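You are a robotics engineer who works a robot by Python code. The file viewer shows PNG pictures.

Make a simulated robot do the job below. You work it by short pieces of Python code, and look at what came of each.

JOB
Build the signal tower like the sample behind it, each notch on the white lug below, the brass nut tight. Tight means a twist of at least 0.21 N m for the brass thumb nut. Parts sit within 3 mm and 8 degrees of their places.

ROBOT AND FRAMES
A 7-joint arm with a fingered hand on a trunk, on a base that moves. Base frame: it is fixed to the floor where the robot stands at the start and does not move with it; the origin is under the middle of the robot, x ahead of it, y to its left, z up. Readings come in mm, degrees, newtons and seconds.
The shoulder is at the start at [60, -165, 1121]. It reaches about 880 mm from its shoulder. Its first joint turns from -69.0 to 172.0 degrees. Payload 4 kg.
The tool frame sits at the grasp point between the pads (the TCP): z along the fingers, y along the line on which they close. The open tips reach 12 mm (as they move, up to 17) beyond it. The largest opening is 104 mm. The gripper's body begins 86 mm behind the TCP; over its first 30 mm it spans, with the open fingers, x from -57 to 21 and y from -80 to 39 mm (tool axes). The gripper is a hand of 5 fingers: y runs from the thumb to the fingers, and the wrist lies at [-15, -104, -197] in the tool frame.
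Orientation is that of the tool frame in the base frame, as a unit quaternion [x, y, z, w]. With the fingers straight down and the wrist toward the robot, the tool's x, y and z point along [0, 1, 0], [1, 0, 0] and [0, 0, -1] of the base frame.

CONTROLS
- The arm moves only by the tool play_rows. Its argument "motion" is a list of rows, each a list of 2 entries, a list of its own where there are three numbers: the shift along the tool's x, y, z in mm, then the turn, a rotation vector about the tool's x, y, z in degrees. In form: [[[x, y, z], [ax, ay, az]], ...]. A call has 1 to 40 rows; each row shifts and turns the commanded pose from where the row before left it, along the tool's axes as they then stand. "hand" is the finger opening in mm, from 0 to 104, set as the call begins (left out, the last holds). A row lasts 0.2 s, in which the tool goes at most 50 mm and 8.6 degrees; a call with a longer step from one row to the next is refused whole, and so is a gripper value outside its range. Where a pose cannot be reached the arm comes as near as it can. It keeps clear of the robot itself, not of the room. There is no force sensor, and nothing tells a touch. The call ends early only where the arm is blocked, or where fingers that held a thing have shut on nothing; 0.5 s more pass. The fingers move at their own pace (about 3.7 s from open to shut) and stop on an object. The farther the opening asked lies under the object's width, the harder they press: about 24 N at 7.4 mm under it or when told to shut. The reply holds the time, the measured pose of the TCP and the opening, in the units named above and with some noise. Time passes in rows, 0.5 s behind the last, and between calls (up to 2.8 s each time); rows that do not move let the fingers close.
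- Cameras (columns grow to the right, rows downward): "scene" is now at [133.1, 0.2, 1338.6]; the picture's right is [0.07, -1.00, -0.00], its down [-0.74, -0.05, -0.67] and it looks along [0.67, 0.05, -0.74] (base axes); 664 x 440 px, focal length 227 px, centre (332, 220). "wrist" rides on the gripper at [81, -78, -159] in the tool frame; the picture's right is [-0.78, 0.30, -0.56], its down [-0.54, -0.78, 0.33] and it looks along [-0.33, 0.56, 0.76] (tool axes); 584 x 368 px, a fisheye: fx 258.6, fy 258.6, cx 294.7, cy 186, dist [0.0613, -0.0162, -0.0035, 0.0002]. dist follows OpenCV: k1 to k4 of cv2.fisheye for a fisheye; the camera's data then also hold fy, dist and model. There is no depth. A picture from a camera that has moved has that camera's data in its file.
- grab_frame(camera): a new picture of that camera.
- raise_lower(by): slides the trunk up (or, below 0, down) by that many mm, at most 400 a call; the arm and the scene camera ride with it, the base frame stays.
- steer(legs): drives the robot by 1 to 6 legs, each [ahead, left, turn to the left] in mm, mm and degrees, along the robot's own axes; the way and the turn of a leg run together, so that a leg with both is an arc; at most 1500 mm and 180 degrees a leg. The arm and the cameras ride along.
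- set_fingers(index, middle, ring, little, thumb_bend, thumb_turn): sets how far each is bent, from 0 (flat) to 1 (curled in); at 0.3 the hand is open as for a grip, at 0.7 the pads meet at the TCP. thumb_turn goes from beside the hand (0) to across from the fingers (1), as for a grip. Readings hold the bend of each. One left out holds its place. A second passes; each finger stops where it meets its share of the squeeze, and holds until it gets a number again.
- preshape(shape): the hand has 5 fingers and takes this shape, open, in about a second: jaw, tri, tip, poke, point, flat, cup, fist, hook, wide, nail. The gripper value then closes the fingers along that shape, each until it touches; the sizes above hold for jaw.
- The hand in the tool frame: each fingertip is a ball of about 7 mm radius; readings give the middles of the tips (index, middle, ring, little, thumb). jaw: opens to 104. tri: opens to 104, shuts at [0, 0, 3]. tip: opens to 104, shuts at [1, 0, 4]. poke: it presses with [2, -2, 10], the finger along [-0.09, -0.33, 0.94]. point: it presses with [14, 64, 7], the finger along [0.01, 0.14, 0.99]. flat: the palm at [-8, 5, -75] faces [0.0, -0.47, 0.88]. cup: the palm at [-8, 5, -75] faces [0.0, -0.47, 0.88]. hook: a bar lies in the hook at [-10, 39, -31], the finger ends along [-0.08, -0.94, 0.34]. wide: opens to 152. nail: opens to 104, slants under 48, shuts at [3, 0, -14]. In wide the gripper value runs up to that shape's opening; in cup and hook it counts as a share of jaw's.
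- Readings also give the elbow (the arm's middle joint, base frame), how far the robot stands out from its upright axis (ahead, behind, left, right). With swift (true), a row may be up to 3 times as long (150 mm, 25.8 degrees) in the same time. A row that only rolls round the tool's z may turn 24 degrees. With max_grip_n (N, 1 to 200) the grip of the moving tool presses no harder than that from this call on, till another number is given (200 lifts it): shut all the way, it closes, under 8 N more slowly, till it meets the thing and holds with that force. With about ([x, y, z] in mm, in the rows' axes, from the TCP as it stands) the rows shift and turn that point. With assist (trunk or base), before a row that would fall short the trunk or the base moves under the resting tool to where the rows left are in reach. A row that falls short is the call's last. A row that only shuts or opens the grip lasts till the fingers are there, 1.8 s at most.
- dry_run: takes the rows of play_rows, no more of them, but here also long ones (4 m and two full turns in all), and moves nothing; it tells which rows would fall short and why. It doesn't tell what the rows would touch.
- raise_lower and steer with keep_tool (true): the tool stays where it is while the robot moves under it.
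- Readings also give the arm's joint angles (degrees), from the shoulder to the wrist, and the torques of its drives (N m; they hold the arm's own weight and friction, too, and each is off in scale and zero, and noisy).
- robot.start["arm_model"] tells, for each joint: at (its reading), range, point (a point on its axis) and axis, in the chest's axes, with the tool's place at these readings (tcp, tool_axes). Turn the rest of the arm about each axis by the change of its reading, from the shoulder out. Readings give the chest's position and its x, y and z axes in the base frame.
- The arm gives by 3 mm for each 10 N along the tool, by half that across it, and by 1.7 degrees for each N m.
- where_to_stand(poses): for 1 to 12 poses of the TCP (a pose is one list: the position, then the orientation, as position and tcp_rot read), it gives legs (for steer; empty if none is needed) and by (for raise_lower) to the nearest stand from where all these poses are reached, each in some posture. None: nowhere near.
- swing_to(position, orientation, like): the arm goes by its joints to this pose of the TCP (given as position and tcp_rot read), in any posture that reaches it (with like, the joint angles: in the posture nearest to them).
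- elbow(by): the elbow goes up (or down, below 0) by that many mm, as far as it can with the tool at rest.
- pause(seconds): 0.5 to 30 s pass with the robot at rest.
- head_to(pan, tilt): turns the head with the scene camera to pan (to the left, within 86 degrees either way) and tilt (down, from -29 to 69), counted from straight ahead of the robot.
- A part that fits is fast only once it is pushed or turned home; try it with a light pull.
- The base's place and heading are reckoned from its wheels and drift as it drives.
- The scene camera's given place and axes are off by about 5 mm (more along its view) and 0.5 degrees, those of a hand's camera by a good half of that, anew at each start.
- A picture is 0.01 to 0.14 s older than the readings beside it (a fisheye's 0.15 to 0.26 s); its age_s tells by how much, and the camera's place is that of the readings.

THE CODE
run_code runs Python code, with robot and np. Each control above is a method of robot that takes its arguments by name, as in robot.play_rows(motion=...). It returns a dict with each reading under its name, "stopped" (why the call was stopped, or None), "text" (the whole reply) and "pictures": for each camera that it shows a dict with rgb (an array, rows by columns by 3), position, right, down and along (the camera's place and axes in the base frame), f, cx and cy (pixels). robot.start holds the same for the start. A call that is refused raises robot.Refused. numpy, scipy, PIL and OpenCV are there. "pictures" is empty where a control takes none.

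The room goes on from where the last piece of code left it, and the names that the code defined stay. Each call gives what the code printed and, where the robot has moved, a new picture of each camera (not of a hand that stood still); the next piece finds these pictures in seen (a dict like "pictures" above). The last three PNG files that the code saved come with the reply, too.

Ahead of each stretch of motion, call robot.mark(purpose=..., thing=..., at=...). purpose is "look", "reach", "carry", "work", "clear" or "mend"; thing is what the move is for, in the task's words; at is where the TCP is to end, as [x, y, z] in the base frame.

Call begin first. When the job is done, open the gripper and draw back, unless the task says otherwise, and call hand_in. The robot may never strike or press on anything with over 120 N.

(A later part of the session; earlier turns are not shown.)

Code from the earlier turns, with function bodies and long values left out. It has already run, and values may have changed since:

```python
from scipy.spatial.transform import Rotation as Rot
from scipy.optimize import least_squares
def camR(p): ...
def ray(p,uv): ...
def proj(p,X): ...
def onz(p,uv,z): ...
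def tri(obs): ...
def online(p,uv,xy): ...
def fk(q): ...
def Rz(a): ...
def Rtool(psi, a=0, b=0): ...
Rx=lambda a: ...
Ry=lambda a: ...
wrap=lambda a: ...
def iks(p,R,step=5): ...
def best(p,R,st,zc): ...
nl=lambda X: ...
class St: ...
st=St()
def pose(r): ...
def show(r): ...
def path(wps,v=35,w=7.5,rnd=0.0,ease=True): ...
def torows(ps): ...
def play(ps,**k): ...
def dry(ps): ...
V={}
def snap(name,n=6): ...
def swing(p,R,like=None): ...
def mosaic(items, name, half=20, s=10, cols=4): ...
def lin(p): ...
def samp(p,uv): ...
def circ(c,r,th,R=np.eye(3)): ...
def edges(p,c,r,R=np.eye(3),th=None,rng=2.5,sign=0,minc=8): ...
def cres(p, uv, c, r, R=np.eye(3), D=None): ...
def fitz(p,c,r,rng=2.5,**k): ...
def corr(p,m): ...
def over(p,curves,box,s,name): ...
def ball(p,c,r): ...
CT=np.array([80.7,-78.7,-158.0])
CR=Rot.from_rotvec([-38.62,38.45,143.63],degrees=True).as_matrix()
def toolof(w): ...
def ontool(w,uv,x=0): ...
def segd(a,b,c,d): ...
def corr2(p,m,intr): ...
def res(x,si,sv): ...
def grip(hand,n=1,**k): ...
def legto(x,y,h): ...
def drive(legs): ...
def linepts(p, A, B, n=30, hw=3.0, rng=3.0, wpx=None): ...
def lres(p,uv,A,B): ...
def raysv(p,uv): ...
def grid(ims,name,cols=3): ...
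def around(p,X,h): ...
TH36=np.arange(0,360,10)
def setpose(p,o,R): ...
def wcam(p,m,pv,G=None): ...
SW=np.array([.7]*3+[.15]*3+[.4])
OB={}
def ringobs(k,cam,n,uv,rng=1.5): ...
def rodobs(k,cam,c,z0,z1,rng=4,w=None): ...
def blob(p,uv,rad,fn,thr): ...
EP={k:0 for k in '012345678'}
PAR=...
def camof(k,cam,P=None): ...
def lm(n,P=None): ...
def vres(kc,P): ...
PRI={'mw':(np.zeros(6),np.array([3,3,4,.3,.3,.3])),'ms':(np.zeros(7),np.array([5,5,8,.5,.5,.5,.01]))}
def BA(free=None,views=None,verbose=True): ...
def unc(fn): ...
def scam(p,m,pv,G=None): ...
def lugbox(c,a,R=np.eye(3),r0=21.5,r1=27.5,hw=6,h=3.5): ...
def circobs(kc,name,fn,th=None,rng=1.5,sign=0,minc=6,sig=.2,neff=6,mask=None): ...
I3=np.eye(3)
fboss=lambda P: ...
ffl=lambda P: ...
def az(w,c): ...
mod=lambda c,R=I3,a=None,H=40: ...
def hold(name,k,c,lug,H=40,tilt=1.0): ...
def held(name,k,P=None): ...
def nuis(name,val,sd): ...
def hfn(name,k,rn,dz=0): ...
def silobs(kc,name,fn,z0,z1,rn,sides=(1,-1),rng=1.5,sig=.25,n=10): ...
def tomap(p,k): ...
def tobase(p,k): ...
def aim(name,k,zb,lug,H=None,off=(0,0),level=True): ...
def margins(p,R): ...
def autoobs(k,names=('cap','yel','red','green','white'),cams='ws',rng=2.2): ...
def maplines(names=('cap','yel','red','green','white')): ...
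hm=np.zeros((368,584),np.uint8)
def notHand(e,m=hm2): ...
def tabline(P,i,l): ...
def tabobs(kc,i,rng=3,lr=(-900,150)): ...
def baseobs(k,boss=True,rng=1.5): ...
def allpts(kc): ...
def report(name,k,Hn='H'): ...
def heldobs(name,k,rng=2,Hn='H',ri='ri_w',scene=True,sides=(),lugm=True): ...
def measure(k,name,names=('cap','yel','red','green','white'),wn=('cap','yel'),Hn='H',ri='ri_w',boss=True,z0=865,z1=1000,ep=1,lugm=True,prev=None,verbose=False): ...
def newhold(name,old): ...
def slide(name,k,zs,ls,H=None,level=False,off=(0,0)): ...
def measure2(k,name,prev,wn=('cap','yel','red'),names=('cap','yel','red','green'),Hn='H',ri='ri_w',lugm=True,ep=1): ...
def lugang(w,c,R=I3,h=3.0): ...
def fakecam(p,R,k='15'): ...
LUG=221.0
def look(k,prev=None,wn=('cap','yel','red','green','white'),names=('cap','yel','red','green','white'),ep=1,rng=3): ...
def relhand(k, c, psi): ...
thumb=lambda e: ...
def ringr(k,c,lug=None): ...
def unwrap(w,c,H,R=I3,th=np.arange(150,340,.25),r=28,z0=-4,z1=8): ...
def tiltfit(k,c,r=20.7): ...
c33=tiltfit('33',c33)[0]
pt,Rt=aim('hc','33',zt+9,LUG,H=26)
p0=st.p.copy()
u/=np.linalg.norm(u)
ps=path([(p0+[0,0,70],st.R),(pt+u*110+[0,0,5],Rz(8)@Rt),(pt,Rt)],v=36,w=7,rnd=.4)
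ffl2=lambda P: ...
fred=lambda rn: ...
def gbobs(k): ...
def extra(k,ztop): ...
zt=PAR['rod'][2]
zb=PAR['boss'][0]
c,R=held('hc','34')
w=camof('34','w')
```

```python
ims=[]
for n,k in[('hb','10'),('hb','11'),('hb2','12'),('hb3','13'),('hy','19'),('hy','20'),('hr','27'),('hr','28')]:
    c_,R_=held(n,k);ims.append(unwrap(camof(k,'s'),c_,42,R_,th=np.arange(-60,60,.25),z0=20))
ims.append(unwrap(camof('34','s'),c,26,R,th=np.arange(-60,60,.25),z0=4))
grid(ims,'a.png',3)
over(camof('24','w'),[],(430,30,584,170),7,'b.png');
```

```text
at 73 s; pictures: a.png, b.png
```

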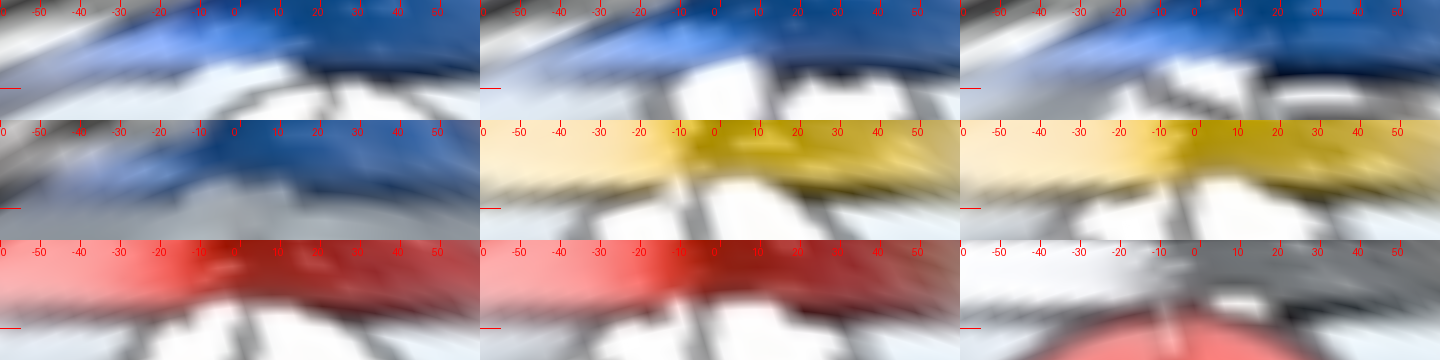

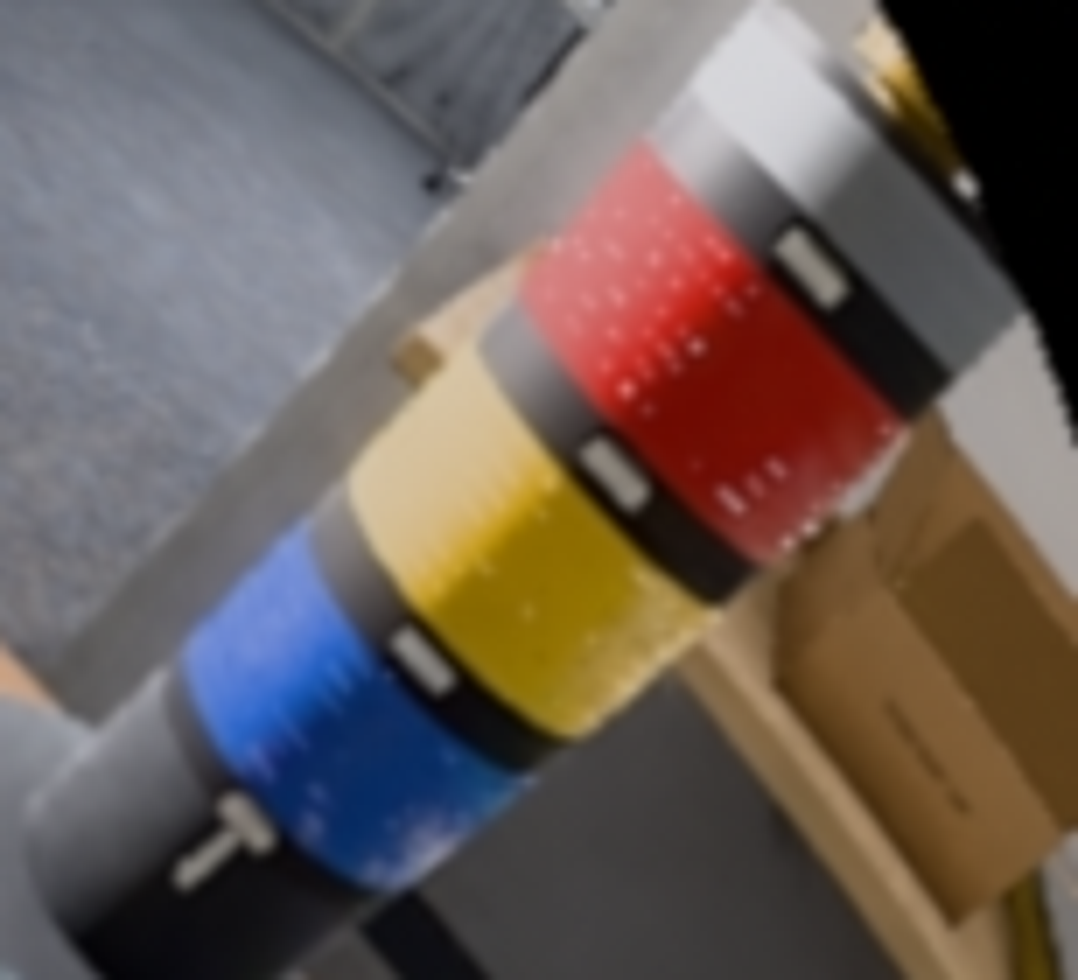

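```python
LC=218.3;Hc=PAR['Hc'][0]
r=play(slide('hc','34',zt+np.array([3.8,2.3]),[220,LC],H=Hc,off=(-.3,-.3)))
def measure3(k,name,prev,ztop=1060,full=False):
    if k not in V: snap(k)
    EP[k]=1;PAR.setdefault((k,'w'),np.zeros(7));PAR.setdefault((k,'s'),PAR[prev,'s'].copy());OB.setdefault((k,'w'),{})
    autoobs(k,('green',),'s');tabobs((k,'w'),0,4);gbobs(k);vs=[(k,'w'),(k,'s')];BA(free=vs,views=vs,verbose=False)
    for it in range(3):
        tabobs((k,'w'),0,2);baseobs(k,False);extra(k,ztop);heldobs(name,k,2.2-min(it,1),'Hc','ri_c',lugm=False)
        if not full: OB[k,'w'].pop('h_hole',None);OB[k,'s'].pop('h_bot',None)
        BA(free=vs+[name],views=vs+([(prev,'w'),(prev,'s')] if full else []),verbose=[name] if it==2 else False)
    y=report(name,k,'Hc');c,R=held(name,k);w=camof(k,'w');print('top over boss',round(c[2]-PAR['boss'][0],2),'top xy',c[:2]-PAR['rod'][:2])
    grid([over(w,allpts((k,'w'))+[circ(PAR['rod'],2,TH36[::3])],(195,175,345,325),5,None),over(camof(k,'s'),[],around(camof(k,'s'),c-[0,0,35],27),14,None)],'a.png');return y
measure3('35','hc','34',full=True);
```

```text
t 74.3 stopped None p [ 804.3   -8.2 1046.7] dp [1.02 4.38 0.65] dr [0.2  0.29 0.03] w 46.4
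  q [106.3, 52.5, -91.4, 105.8, 121.3, -62.9, -5.8] tq [10.53, -2.7, 4.47, -0.37, 0.47, 0.79, 0.03] elb [938.5, -402.9, 1180.3] chest [445.5, -313.9, 1120.4] xyh [444.9, -311.9, 46.8]
s green ok [-0.1  0. ] 21.0 0.19 43 | 
chi2 2.6 n (75, 14)
chi2 71.9 n (824, 19)
chi2 73.2 n (827, 19)
chi2 74.2 n (827, 19)
hc [ 0.23  0.28  0.26 -0.08  0.08] +- [0.07 0.09 0.21 0.27 0.27] 
bottom-tip [0.26 0.77 4.27] +- [0.31 0.31 0.35] tilt [-0.48  0.02] +- [0.31 0.24] lug 218.3
{'wtab0': 1.1, 'wgb': 0.3, 'wfl2': 2.4, 'wtab1': 0.8, 'wh_in': 3.4, 'wh_hole': 1.7, 'sgreen': 0.2, 'sfl': 1.4, 'sh_in': 1.9, 'sh_bot': 1.8}
top over boss 198.41 top xy [0.04 0.77]
at 74 s; pictures: scene, wrist, a.png
```

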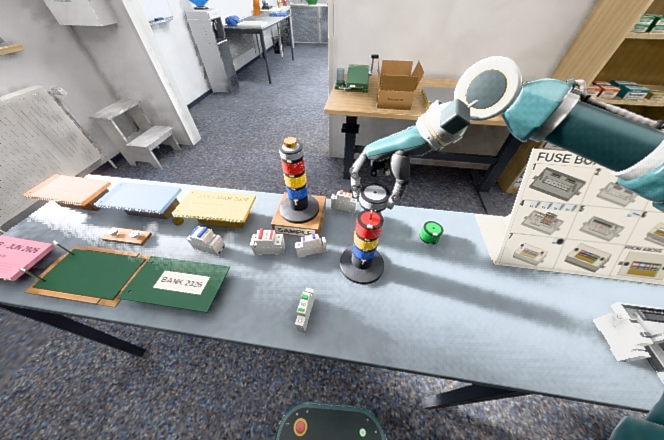

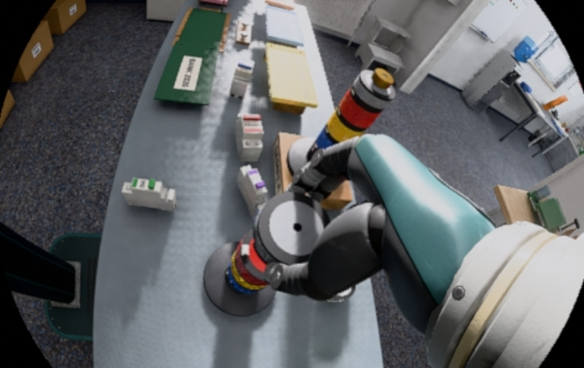

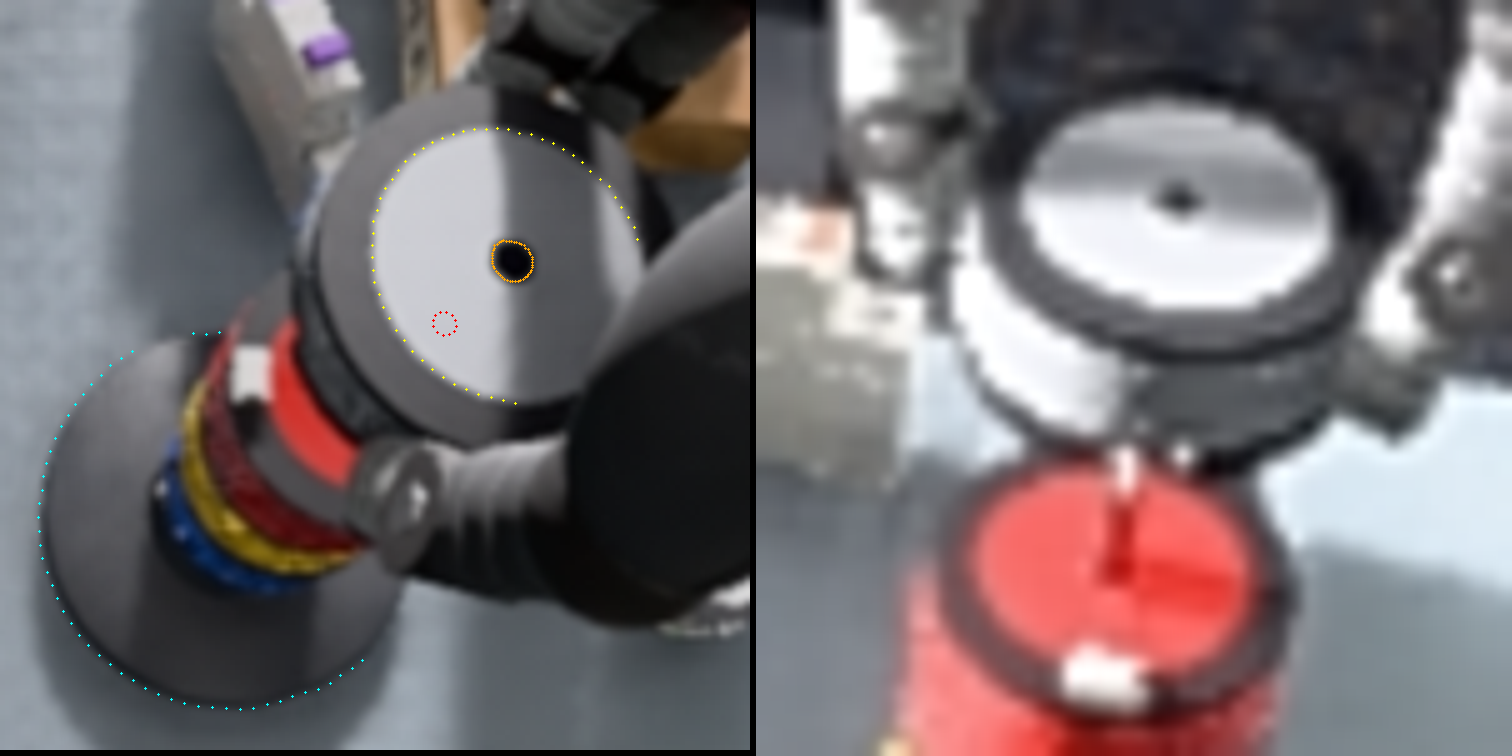

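```python
r=play(slide('hc','35',zt-np.array([-2.3,0,2,4.5,7]),[LC]*5,H=Hc,off=(-.1,0)))
newhold('hc2','hc');measure3('36','hc2','35');
```

```text
t 75.7 stopped None p [ 803.   -10.7 1035.1] dp [0.08 2.64 0.31] dr [0.21 0.29 0.06] w 46.4
  q [105.2, 52.9, -91.7, 106.8, 120.3, -61.8, -5.8] tq [10.54, -1.99, 4.58, -0.79, 0.5, 0.66, -0.09] elb [936.7, -403.1, 1175.2] chest [445.5, -313.9, 1120.4] xyh [444.9, -311.9, 46.8]
s green ok [0.1 0.1] 20.9 0.19 43 | 
chi2 3.7 n (75, 14)
chi2 23.1 n (312, 19)
chi2 24.1 n (312, 19)
chi2 24.8 n (312, 19)
hc2 [0.29 0.36 0.53 0.27 0.41] +- [0.16 0.23 0.53 0.47 0.43] 
bottom-tip [-1.5  -0.01 -5.97] +- [0.35 0.49 0.51] tilt [-0.84  0.12] +- [0.46 0.46] lug 218.4
{'wtab0': 0.9, 'wgb': 1.1, 'wfl2': 2.6, 'wtab1': 0.5, 'wh_in': 3.2, 'sgreen': 0.8, 'sfl': 1.0, 'sh_in': 1.3}
top over boss 188.18 top xy [-1.87  0.04]
at 76 s; pictures: scene, wrist, a.png
```

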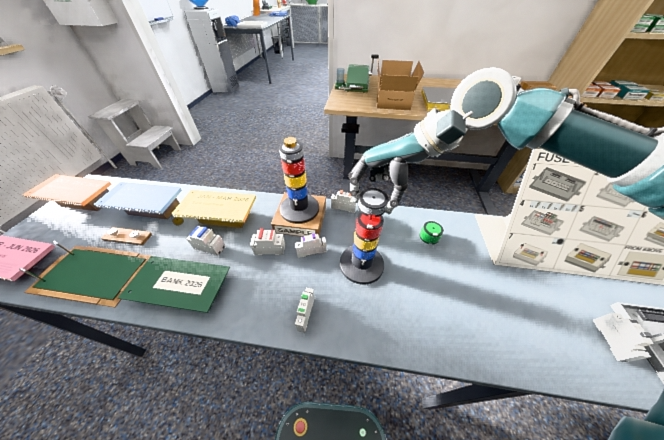

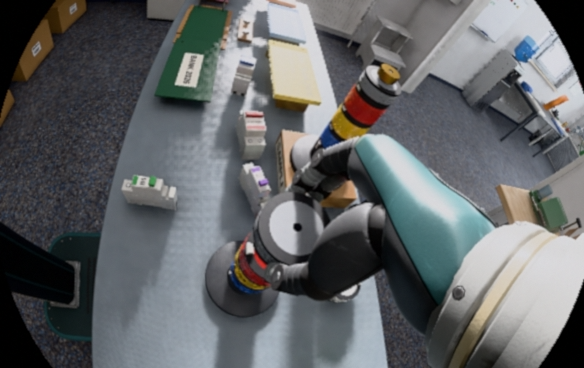

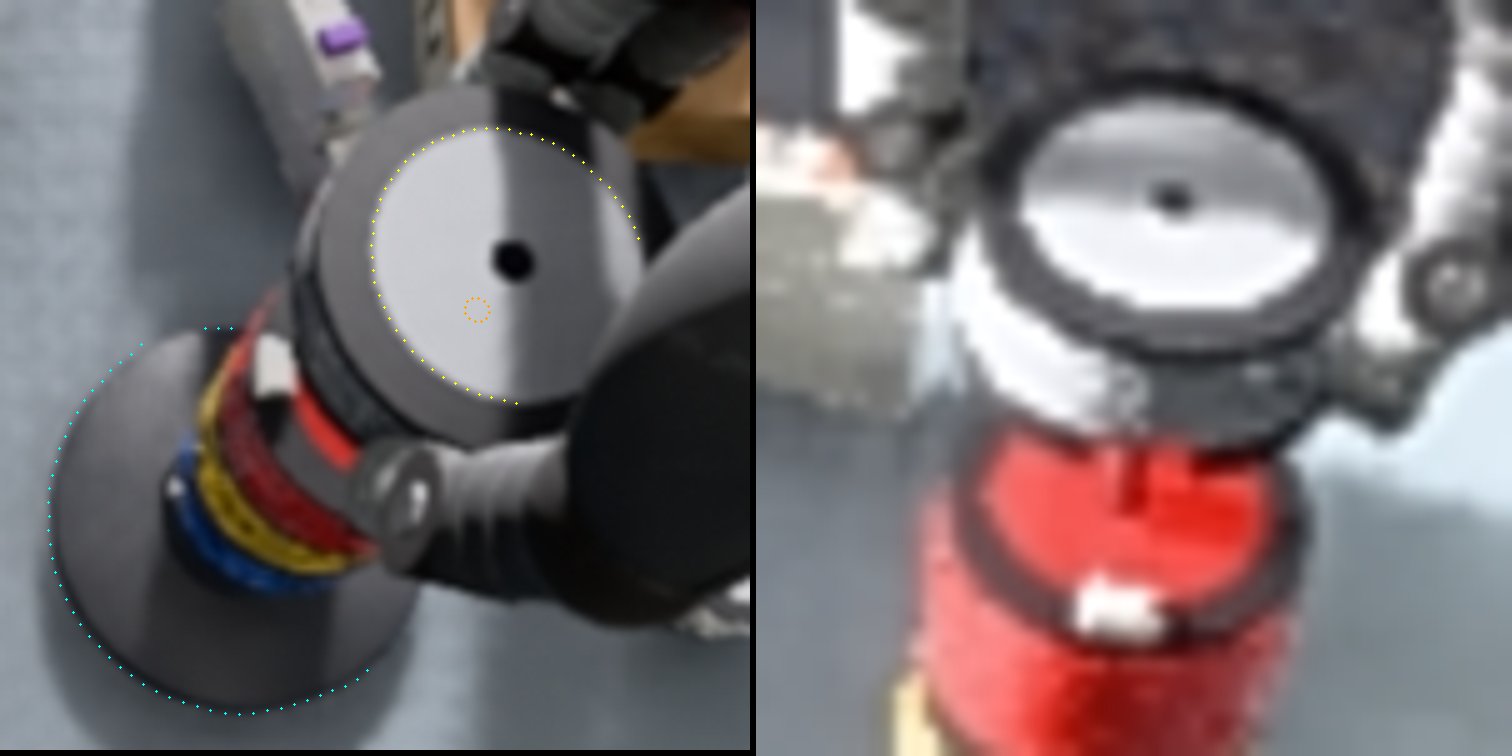

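```python
c,R=held('hc2','36');s_=camof('36','s');th=np.arange(190,252,2.)
for z in(21,22.5): 
    a=samp(s_,proj(s_,circ(c-R[:,2]*z,28,th)));print(z,[(int(t),int(x)) for t,x in zip(th,a[:,0]-a[:,1])])
print(lugang(s_,fred('ri_s')(PAR)[0]),lugang(camof('35','w'),fred('ri_s')(PAR)[0]),lugang(camof('34','w'),fred('ri_s')(PAR)[0]))
```

```text
21 [(190, 15), (192, 17), (194, 17), (196, 18), (198, 23), (200, 26), (202, 33), (204, 40), (206, 49), (208, 59), (210, 67), (212, 74), (214, 77), (216, 80), (218, 86), (220, 92), (222, 101), (224, 111), (226, 115), (228, 118), (230, 111), (232, 103), (234, 87), (236, 70), (238, 56), (240, 43), (242, 36), (244, 29), (246, 27), (248, 24), (250, 20)]
22.5 [(190, 27), (192, 31), (194, 35), (196, 37), (198, 41), (200, 43), (202, 54), (204, 64), (206, 74), (208, 85), (210, 92), (212, 97), (214, 100), (216, 102), (218, 107), (220, 113), (222, 122), (224, 132), (226, 137), (228, 140), (230, 135), (232, 129), (234, 115), (236, 99), (238, 85), (240, 70), (242, 61), (244, 52), (246, 46), (248, 41), (250, 35)]
(np.float64(72.0), np.float64(38.0)) (np.float64(117.8), np.float64(31.5)) (np.float64(116.0), np.float64(51.0))
at 76 s; pictures: none, as the robot has not moved
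```

```python
zs=zb+126+np.array([32,25,17,10,5.5,2.5,0,-1.2])
r=play(slide('hc2','36',zs,[218.2]*8,H=Hc,off=(-.2,-.2)))
newhold('hc3','hc2');measure3('37','hc3','36',ztop=1010);
```

```text
t 77.6 stopped None p [804.7 -10.2 999.9] dp [0.49 3.34 2.72] dr [0.46 0.22 0.32] w 46.5
  q [103.2, 53.8, -95.1, 108.2, 118.6, -57.5, -7.8] tq [8.9, -2.5, 3.17, -0.17, 0.09, 0.24, -0.15] elb [937.4, -410.0, 1171.3] chest [445.7, -314.5, 1120.0] xyh [444.9, -311.9, 46.8]
s green ok [ 0.  -0.1] 21.0 0.12 42 | 
chi2 1.4 n (72, 14)
chi2 25.0 n (292, 19)
chi2 25.9 n (292, 19)
chi2 25.5 n (292, 19)
hc3 [-0.    0.28  0.76  0.21  0.3 ] +- [0.17 0.24 0.55 0.48 0.44] 
bottom-tip [  0.34  -0.17 -41.27] +- [0.33 0.49 0.52] tilt [-0.69 -0.05] +- [0.47 0.47] lug 218.3
{'wtab0': 1.1, 'wgb': 0.4, 'wfl2': 2.4, 'wtab1': 0.6, 'wh_in': 3.7, 'sgreen': 0.6, 'sfl': 1.0, 'sh_in': 1.5}
top over boss 152.87 top xy [ 0.02 -0.19]
at 78 s; pictures: scene, wrist, a.png
```

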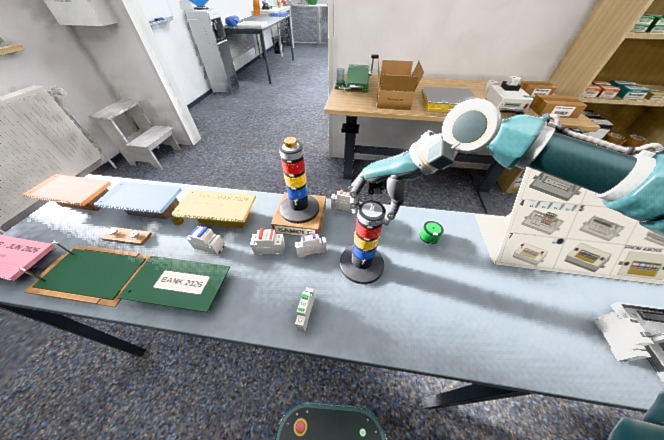

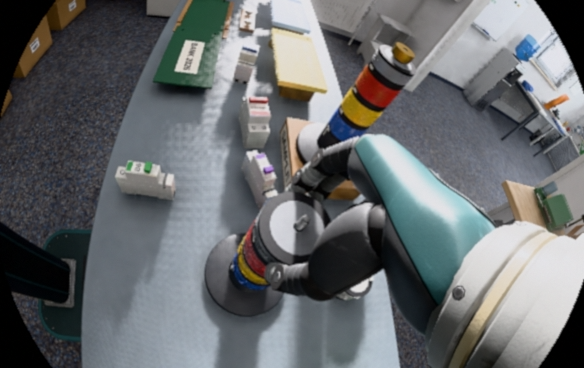

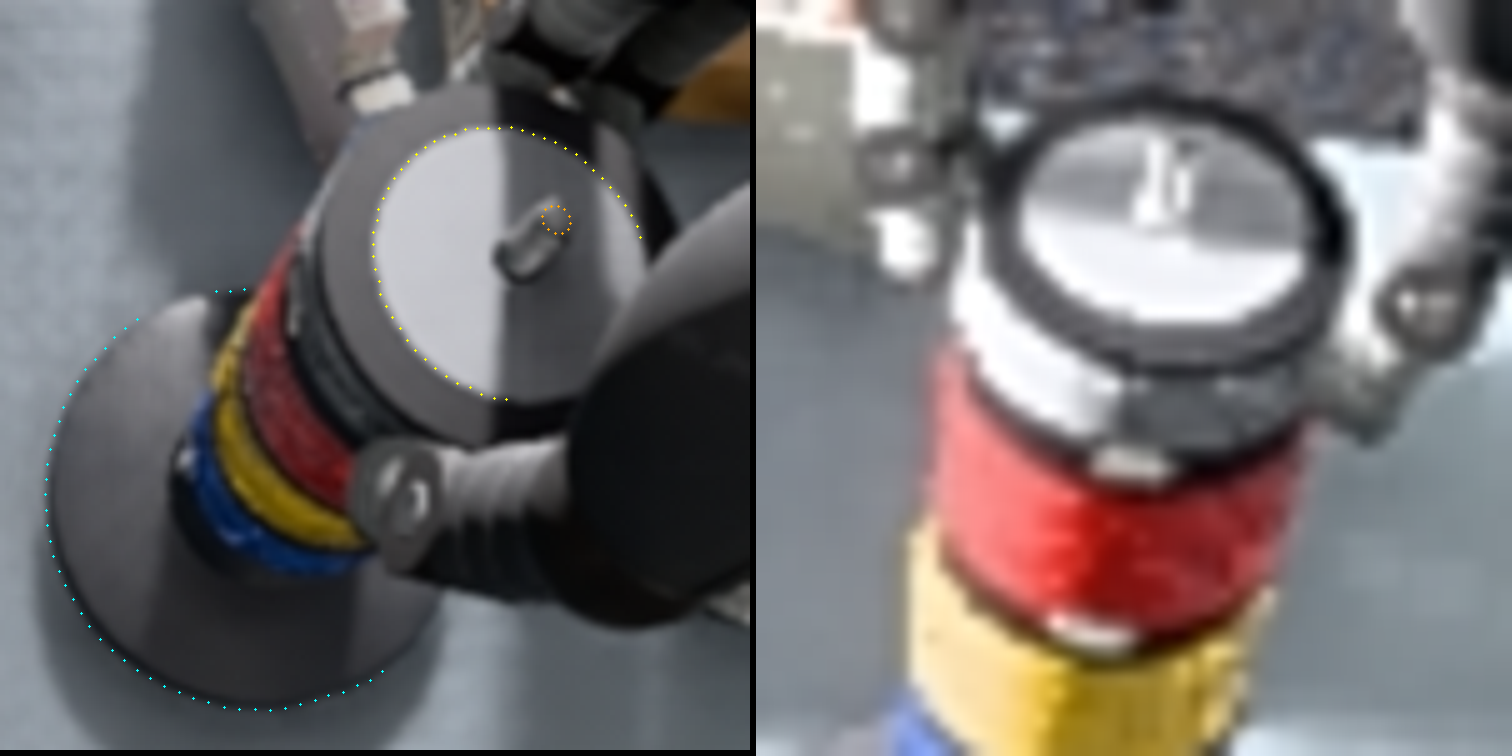

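```python
s0=camof('0','s');s9=camof('37','s');w24=camof('24','w')
ims=[over(s0,[],(150,215,210,275),8,None),over(s9,[],(148,190,208,250),8,None),over(w24,[],(210,0,270,60),8,None),
 over(camof('37','w'),[],(380,32,425,77),10,None),over(camof('22','w'),[],(458,5,503,50),10,None),over(camof('30','w'),[],(452,58,497,103),10,None)]
grid(ims,'a.png')
```

```text
at 78 s; pictures: a.png
```

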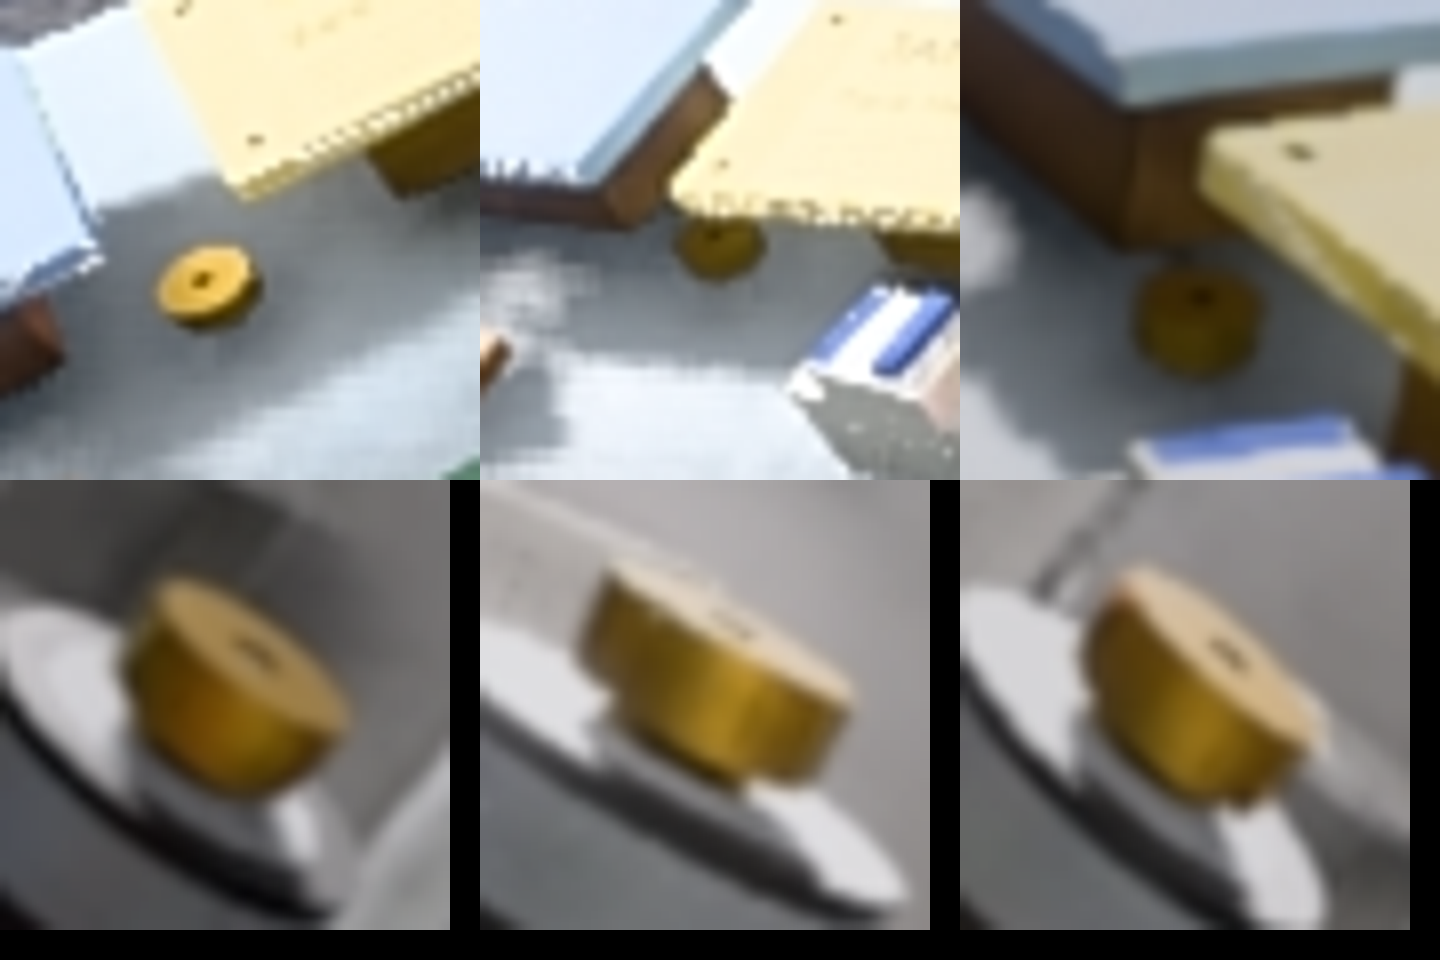

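```python
A=lambda x,y:(s0,(150+x/8-.5,215+y/8-.5));B=lambda x,y:(s9,(148+(x-480)/8-.5,190+y/8-.5));C=lambda x,y:(w24,(210+(x-960)/8-.5,y/8-.5))
a=np.radians(PAR['tab'][2]);Nv=np.array([np.cos(a),np.sin(a)]);Lv=np.array([-np.sin(a),np.cos(a)])
for n,o in [('nut',[A(202,280),B(716,234),C(1201,297)]),('yhole',[A(256,139),B(722,163),C(1299,151)]),('ycorner',[A(229,184),B(668,182),C(1202,137)]),('bcorner',[A(92,243),B(577,165),C(1128,60)])]:
    X,e=tri(o);print(n,X,e,nl(X))
    if n=='nut':NUT=X
print('table',PAR['tab'],'rod',nl(PAR['rod']))
X,e=tri([(camof('37','w'),(380+25.8-.5,32+17.4-.5)),(camof('22','w'),(458+25.5-.5,5+14.7-.5)),(camof('30','w'),(452+27-.5,58+17.4-.5)),(s0,(245+20.5-.5,100+10.8-.5))]);SN=X;print('sample nut',X,e,nl(X))
for uv in [(243,236),(219,251),(163,277),(164,290)]: print(uv,nl(onz(s0,uv,805)))
ims=[over(camof(k,'w'),[circ(SN,15,TH36),circ(SN-[0,0,12],15,TH36),circ(SN-[0,0,18],8,TH36),circ(SN-[0,0,18],21,TH36)],around(camof(k,'w'),SN-[0,0,10],27),9,None) for k in('37','22','30')]
grid(ims,'a.png')
```

```text
nut [471.79 459.82 813.98] [0.9, 1.7, 1.4] [658.54  18.59 813.98]
yhole [491.36 422.2  870.69] [0.8, 1.2, 0.9] [647.45 -22.35 870.69]
ycorner [473.17 422.56 870.3 ] [1.3, 2.4, 1.5] [634.31  -9.76 870.3 ]
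bcorner [449.67 455.98 868.39] [1.9, 2.0, 1.3] [639.66  30.74 868.39]
table [361.16 841.06  42.65 796.97] rod [ 592.28 -561.01 1025.24]
sample nut [ 781.19  230.   1071.7 ] [0.7, 0.7, 0.2, 0.2] [ 730.41 -360.07 1071.7 ]
(243, 236) [ 591.24 -150.33  805.  ]
(219, 251) [583.26 -74.93 805.  ]
(163, 277) [594.54  67.08 805.  ]
(164, 290) [554.52  73.77 805.  ]
at 78 s; pictures: a.png
```

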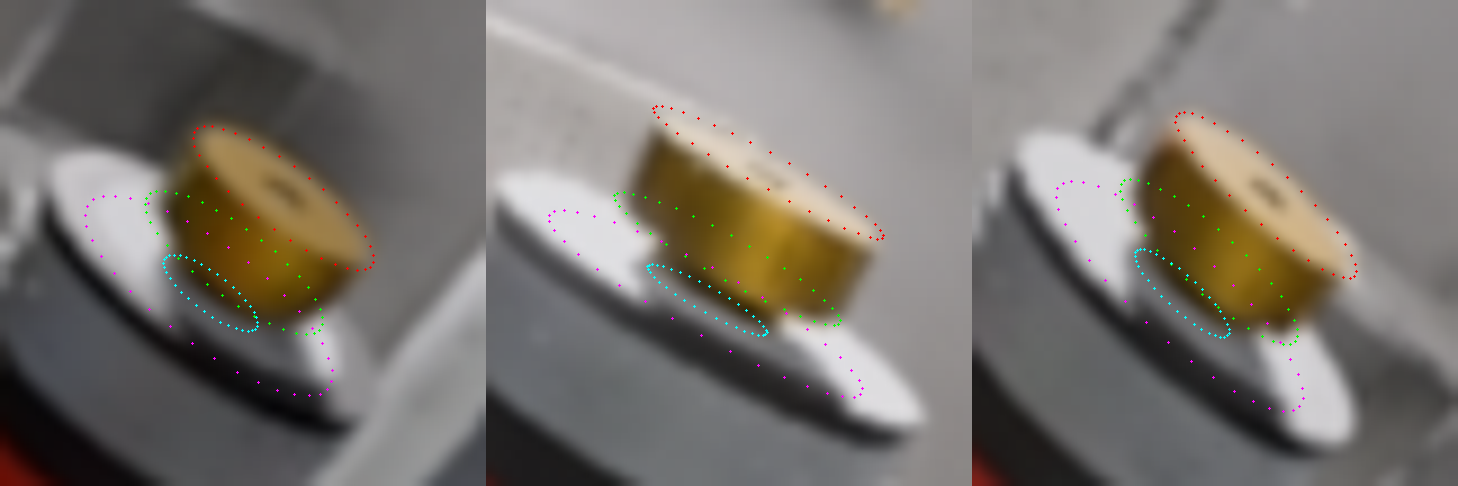

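```python
zT=PAR['tab'][3];fromnl=lambda n,l,z:np.r_[n*Nv+l*Lv,z]
print('y corner bottom',nl(online(w24,C(1200,185)[1],(473.2,422.6))),'b corner bottom',nl(online(w24,C(1125,102)[1],(449.7,456))))
print('b ped',nl(onz(*C(1125,248),zT)),nl(onz(*A(62,358),zT)),nl(onz(*B(625,227),zT)),'y ped',nl(onz(*A(402,195),zT)))
w25=camof('25','w')
over(w24,[],(140,0,300,130),8,'a.png');over(s0,[],(90,200,260,330),7,'b.png')
for sd_ in [(120,0,0),(120,100,0),(120,200,0),(120,300,0),(60,100,0),(60,200,0),(40,150,10),(120,200,20),(120,300,-20)]:
    print(sd_,[(psi,)+(lambda o:(round(o[0]),))(best((658,19,809),Rtool(psi,47),sd_,1122)) for psi in(-90,-80,-70,-60)],best((658,19,809),Rtool(-80,47),sd_,1122)[1].round())
print([(psi,round(best((596,-563,1035),Rtool(psi,47),(115,-531,4),1122)[0]),round(best((596,-563,1035),Rtool(psi,0),(115,-531,4),1122)[0])) for psi in range(-90,181,15)])
```

```text
y corner bottom [633.93  -9.46 859.73] b corner bottom [639.38  30.94 859.8 ]
b ped [671.63  75.56 796.97] [670.86  68.66 796.97] [671.03  73.41 796.97] y ped [669.33 -46.14 796.97]
(120, 0, 0) [(-90, 16), (-80, 15), (-70, 15), (-60, 13)] [  92.    3. -127.  103.   48. -100. -153.]
(120, 100, 0) [(-90, 14), (-80, 15), (-70, 13), (-60, 22)] [  92.   21. -128.  114.   36.  -99. -157.]
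(120, 200, 0) [(-90, 13), (-80, 11), (-70, 17), (-60, 21)] [  46.   47.  -75.  119.   -0. -101.  161.]
(120, 300, 0) [(-90, 16), (-80, 22), (-70, 23), (-60, 24)] [ 25.  58. -50. 120.  -2. -86. 150.]
(60, 100, 0) [(-90, 14), (-80, 11), (-70, 18), (-60, 24)] [  98.   15. -136.  103.   42.  -86. -157.]
(60, 200, 0) [(-90, 13), (-80, 14), (-70, 28), (-60, 32)] [ 51.  43. -75. 108.   3. -95. 158.]
(40, 150, 10) [(-90, 11), (-80, 15), (-70, 22), (-60, 28)] [  41.   44.  -61.  108.   -1. -100.  155.]
(120, 200, 20) [(-90, 12), (-80, 9), (-70, 13), (-60, 13)] [   8.   64.  -37.  129.   -3. -101.  163.]
(120, 300, -20) [(-90, 19), (-80, 24), (-70, 30), (-60, 34)] [ 51.  38. -76. 109.   1. -84. 148.]
[(-90, 19, 16), (-75, 11, 16), (-60, 4, 23), (-45, 1, 23), (-30, 1, 25), (-15, 6, 22), (0, 13, 20), (15, 22, 20), (30, 32, 21), (45, 43, 25), (60, 32, 29), (75, 25, 35), (90, 15, 41), (105, 7, 35), (120, 0, 31), (135, 0, 22), (150, 0, 17), (165, 0, 13), (180, 0, 11)]
at 78 s; pictures: a.png, b.png
```

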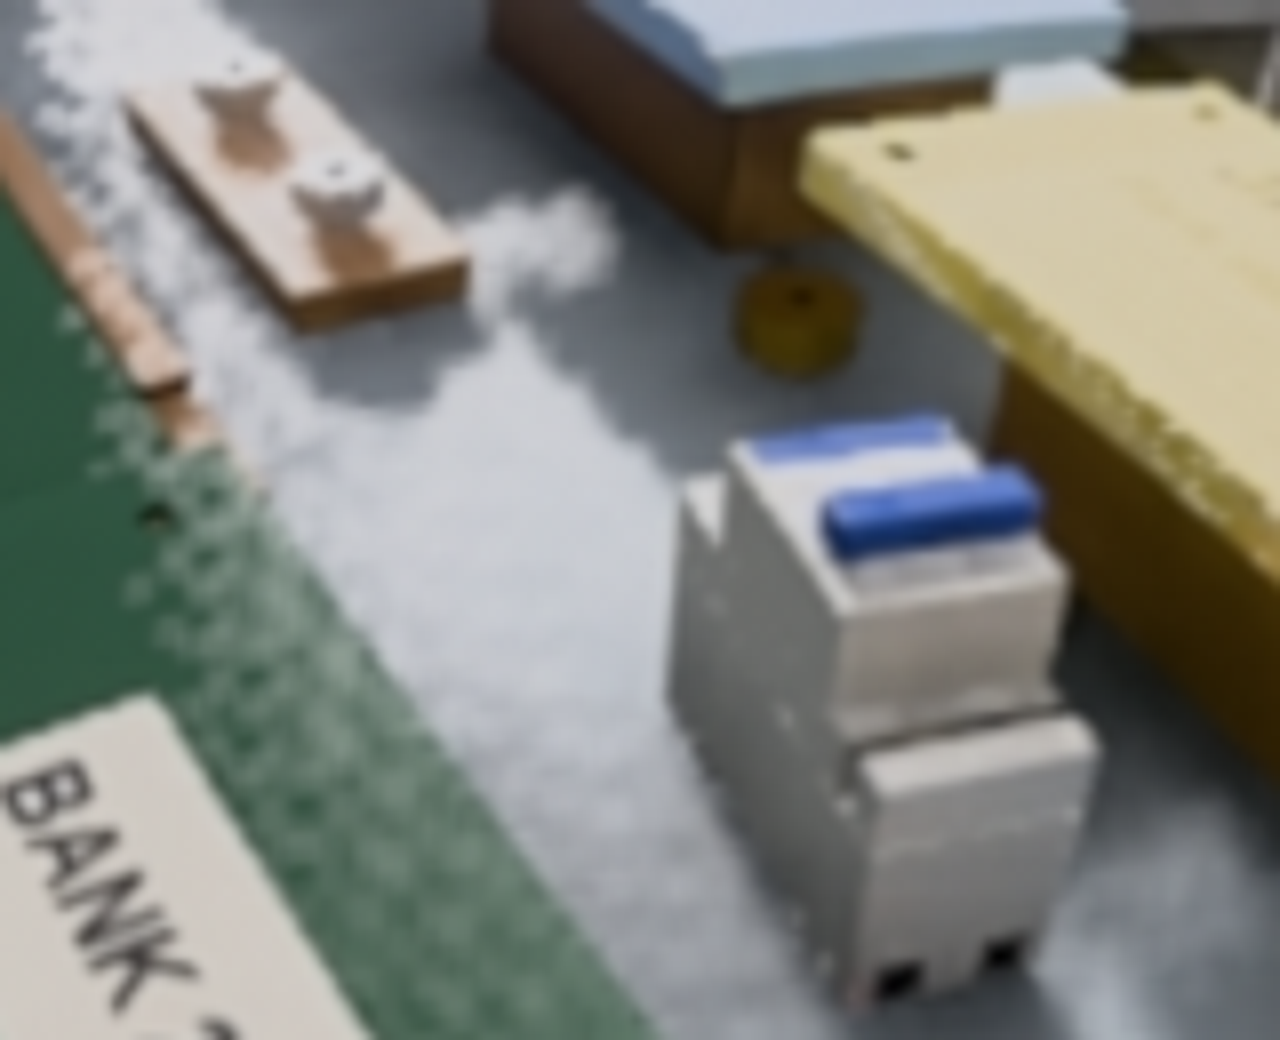

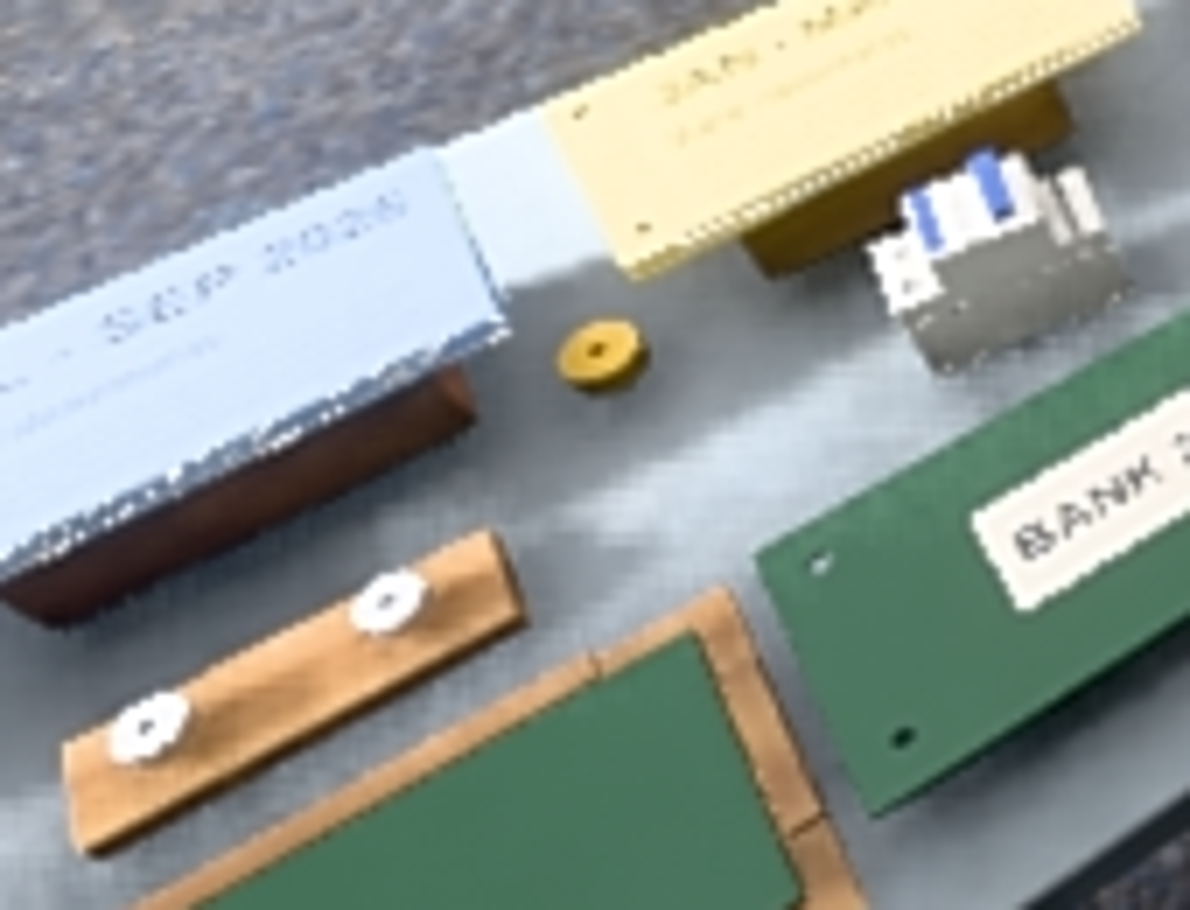

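```python
def truetool(k):
    w=camof(k,'w');C=camR(w)@Rot.from_rotvec(PAR['mw'][3:],degrees=True).as_matrix().T;o=w['position']-C@PAR['mw'][:3];R=C@CR.T;return o-R@CT,R
s8=camof('8','s');p8,R8=truetool('8');u=proj(V['8']['s'],V['8']['cp']).astype(int)
def ont(X,Y,x):
    o,d=ray(s8,(u[0]-50+X/9-.5,u[1]-60+Y/9-.5));o=R8.T@(o-p8);d=R8.T@d;return (o+d*(x-o[0])/d[0]).round(1)
for n,X,Y,x in [('itip',275,505,9),('iDIP',280,418,16),('iPIP',320,287,18),('iMCP',530,100,21),('mPIP',292,265,-1),('rPIP',497,347,-19),('rDIP',650,345,-19),('rtip',710,240,-25),('lPIP',510,415,-36),('tIP',720,603,8),('ttip',610,680,0),('tMCP',855,420,0),('tCMC',890,120,0)]: print(n,ont(X,Y,x))
print(V['8']['r']['fingertips'])
a_=lambda x,y:(w24,(140+x/8-.5,y/8-.5));b_=lambda x,y:(s0,(90+x/7-.5,200+y/7-.5))
for n,o in [('green cover corner',[a_(275,452),b_(755,552)]),('cover hole',[a_(152,517),b_(818,563)]),('white nut',[a_(337,170),b_(387,600)]),('strip rear',[a_(468,255),b_(490,530)]),('brk shoulder',[a_(682,482),b_(895,318)])]:
    X,e=tri(o);print(n,nl(X),e)
print(nl(online(w24,(247,164),onz(s0,(276,236),860)[:2])),nl(onz(s0,(276,236),860)),nl(onz(*b_(755,552),860)),nl(onz(*b_(868,245),845)))
```

```text
itip [ 9.  32.1  6. ]
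iDIP [ 16.   37.4 -10.1]
iPIP [ 18.   41.9 -34.4]
iMCP [ 21.   24.8 -76.7]
mPIP [ -1.   54.1 -33.4]
rPIP [-19.   17.  -34.4]
rDIP [-19.   -6.2 -46.4]
rtip [-25.   -4.6 -66.5]
lPIP [-36.   11.7 -22. ]
tIP [  8.  -41.5 -15.9]
ttip [  0.  -33.    6.2]
tMCP [  0.  -42.5 -51. ]
tCMC [  0.  -22.1 -94.6]
[[9.1, 30.2, 4.1], [-8.8, 30.9, 4.3], [-24.9, -3.6, -66.0], [-37.1, -6.0, -71.3], [0.1, -31.9, 2.5]]
green cover corner [526.81  -2.14 819.32] [2.6, 2.6]
cover hole [498.87 -19.99 827.35] [0.0, 0.0]
white nut [581.4  101.11 823.94] [0.3, 0.3]
strip rear [600.96  71.22 810.93] [0.6, 0.6]
brk shoulder [570.31 -79.83 846.34] [1.8, 1.8]
[ 508.77 -233.83  844.19] [ 485.64 -212.88  860.  ] [490.53  -9.81 860.  ] [610.79 -84.69 845.  ]
at 78 s; pictures: none, as the robot has not moved
```

```python
print('legs',nl(onz(s9,(142,354),0)),nl(onz(s9,(427,404),0)))
def handcaps(op):
    t=op/2+7;f=(op-48)/2
    it,iD,iP,iM=(1.5,t,4),(3,t+6,-10.5),(5,42+.72*f,-33.5-.3*f),(10,25,-77)
    tt,tI,tM,tC=(0,-t,3),(0,-t-9,-16),(0,-42+.55*f,-51),(0,-22,-95)
    return dict(idist=(it,iD,7.5),imid=(iD,iP,9),iprox=(iP,iM,9.5),tdist=(tt,tI,8.5),tprox=(tI,tM,10.5),tmeta=(np.array(tM)+[0,3,-6],tC,15.5),
      mid=((-9,18,-32),(-8,25,-76),9.5),mid2=((-9,18,-32),(-9,-6,-45),9),ring=((-27,17,-34.4),(-27,23,-79),9.5),lit=((-44,12,-47),(-46,18,-84),9.5),
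      palm1=((10,24,-80),(-44,18,-88),14),palm2=((-44,18,-88),(-38,-45,-122),14),palm3=((10,24,-80),(6,-45,-122),14),wrist=((-15,-55,-130),(-15,-104,-197),42))
BOX=dict(table=((300,900),(-900,900),(700,797)),yel=((634,790),(-220,-9.6),(859.7,870.5)),blu=((639.5,790),(30.8,240),(859.8,868.5)),ypd=((669,760),(-185,-46),(797,860)),bpd=((671,760),(72,205),(797,860)),
  strip=((555,601),(70,220),(797,810)),wn=((567,596),(87,115),(797,825)),brk=((568,625),(-165,-79),(797,872)),cov=((380,520),(-235,-2),(797,845)))
def clear(p,R,op,skip=('idist','tdist')):
    out={}
    for n,(a,b,r_) in handcaps(op).items():
        X=np.array(p)+(np.array(a)+np.linspace(0,1,15)[:,None]*(np.array(b)-a))@R.T
        for m,bx in BOX.items():
            if m=='table' and n in skip: continue
            bx=np.array(bx);d=np.linalg.norm(np.maximum(np.maximum(bx[:,0]-X,X-bx[:,1]),0),axis=1).min()-r_
            if d<out.get(m,(1e9,))[0]: out[m]=(round(float(d),1),n)
    return out
res_=[]
for psi in range(-125,-70,5):
    for a in range(38,54,2):
        for b in(-8,-4,0,4,8):
            R=Rz(psi)@Rot.from_euler('y',b,degrees=True).as_matrix()@Rtool(0,a);p=np.array([658.5,18.6,806.8])-R@[.7,0,3.5]
            c=clear(p,R,40);c2=clear(p,R,24);res_.append((min(min(v[0] for v in c.values()),min(v[0] for v in c2.values())),psi,a,b,{k:v for k,v in c.items() if v[0]<12}))
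res_.sort(key=lambda x:-x[0])
for x in res_[:6]+[x for x in res_ if x[3]==0][:8]:print(x)
def best7(p,R,sd_,zc):
    Rr=Rz(sd_[2]);o=[a for a in iks(Rr.T@(np.array(p)-[sd_[0],sd_[1],zc]),Rr.T@R,10) if a[1][5]<0 and a[1][6]>0 and a[2][2]+zc>940];return (round(o[0][0]),o[0][1].round()) if o else None
for sd_ in [(100,150,-20),(100,200,-20),(100,250,-20),(100,300,-20),(100,200,-35),(100,250,-35),(100,300,-35),(100,350,0),(100,400,0)]: print(sd_,best7((658,19,809),Rtool(-97,45),sd_,1122),best7((658,19,809),Rtool(-97,45),sd_,1050))
```

```text
legs [385.24 477.64   0.  ] [ 387.57 -955.29    0.  ]
(5.0, -95, 44, 0, {'yel': (5.3, 'iprox'), 'blu': (6.6, 'tmeta'), 'table': (5.6, 'lit')})
(4.9, -105, 46, -8, {'yel': (8.7, 'iprox'), 'blu': (5.2, 'tmeta'), 'bpd': (11.0, 'tprox'), 'table': (4.9, 'lit')})
(4.9, -100, 46, -8, {'yel': (6.5, 'iprox'), 'blu': (8.5, 'tmeta'), 'table': (4.9, 'lit')})
(4.8, -100, 44, -8, {'yel': (4.8, 'iprox'), 'blu': (6.4, 'tmeta'), 'table': (7.2, 'lit')})
(4.7, -95, 44, 4, {'yel': (6.9, 'iprox'), 'blu': (5.8, 'tmeta'), 'table': (4.7, 'lit')})
(4.4, -95, 46, -8, {'yel': (4.4, 'iprox'), 'blu': (11.7, 'tmeta'), 'table': (4.9, 'lit')})
(5.0, -95, 44, 0, {'yel': (5.3, 'iprox'), 'blu': (6.6, 'tmeta'), 'table': (5.6, 'lit')})
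(3.2, -100, 46, 0, {'yel': (9.3, 'iprox'), 'blu': (5.2, 'tmeta'), 'table': (3.2, 'lit')})
(3.2, -95, 42, 0, {'yel': (3.3, 'iprox'), 'blu': (4.6, 'tmeta'), 'table': (7.9, 'lit')})
(3.2, -95, 46, 0, {'yel': (7.2, 'iprox'), 'blu': (8.6, 'tmeta'), 'table': (3.2, 'lit')})
(3.2, -90, 46, 0, {'yel': (5.1, 'iprox'), 'table': (3.2, 'lit')})
(3.0, -90, 44, 0, {'yel': (3.2, 'iprox'), 'blu': (10.1, 'tmeta'), 'table': (5.6, 'lit')})
(2.8, -85, 46, 0, {'yel': (2.8, 'iprox'), 'table': (3.2, 'lit')})
(2.5, -100, 44, 0, {'yel': (7.4, 'iprox'), 'blu': (3.1, 'tmeta'), 'table': (5.6, 'lit')})
(100, 150, -20) (2, array([  57.,    7.,  -85.,   92.,    5., -113.,  164.])) None
(100, 200, -20) (6, array([  59.,   14.,  -86.,   95.,    7., -109.,  164.])) (2, array([  75.,   15.,  -92.,  101.,   24., -113.,  170.]))
(100, 250, -20) (9, array([  61.,   21.,  -86.,   98.,    9., -105.,  163.])) (3, array([  77.,   22.,  -94.,  103.,   25., -108.,  169.]))
(100, 300, -20) (15, array([  54.,   27.,  -76.,   99.,    3., -100.,  155.])) (10, array([  70.,   29.,  -85.,  104.,   18., -105.,  160.]))
(100, 200, -35) (11, array([  62.,   -3.,  -92.,   85.,    8., -103.,  161.])) (5, array([  76.,   -3.,  -96.,   91.,   24., -106.,  167.]))
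(100, 250, -35) (16, array([ 57.,   4., -85.,  88.,   2., -99., 154.])) (11, array([  72.,    4.,  -90.,   93.,   18., -104.,  159.]))
(100, 300, -35) (19, array([ 60.,  10., -85.,  88.,   5., -95., 153.])) (14, array([ 74.,  11., -91.,  94.,  19., -99., 158.]))
(100, 350, 0) (15, array([ 36.,  55., -55., 110.,   4., -97., 157.])) (11, array([  57.,   62.,  -71.,  116.,   18., -102.,  161.]))
(100, 400, 0) (17, array([ 32.,  60., -51., 108.,   6., -90., 155.])) (14, array([ 56.,  68., -70., 114.,  19., -94., 158.]))
at 78 s; pictures: none, as the robot has not moved
```

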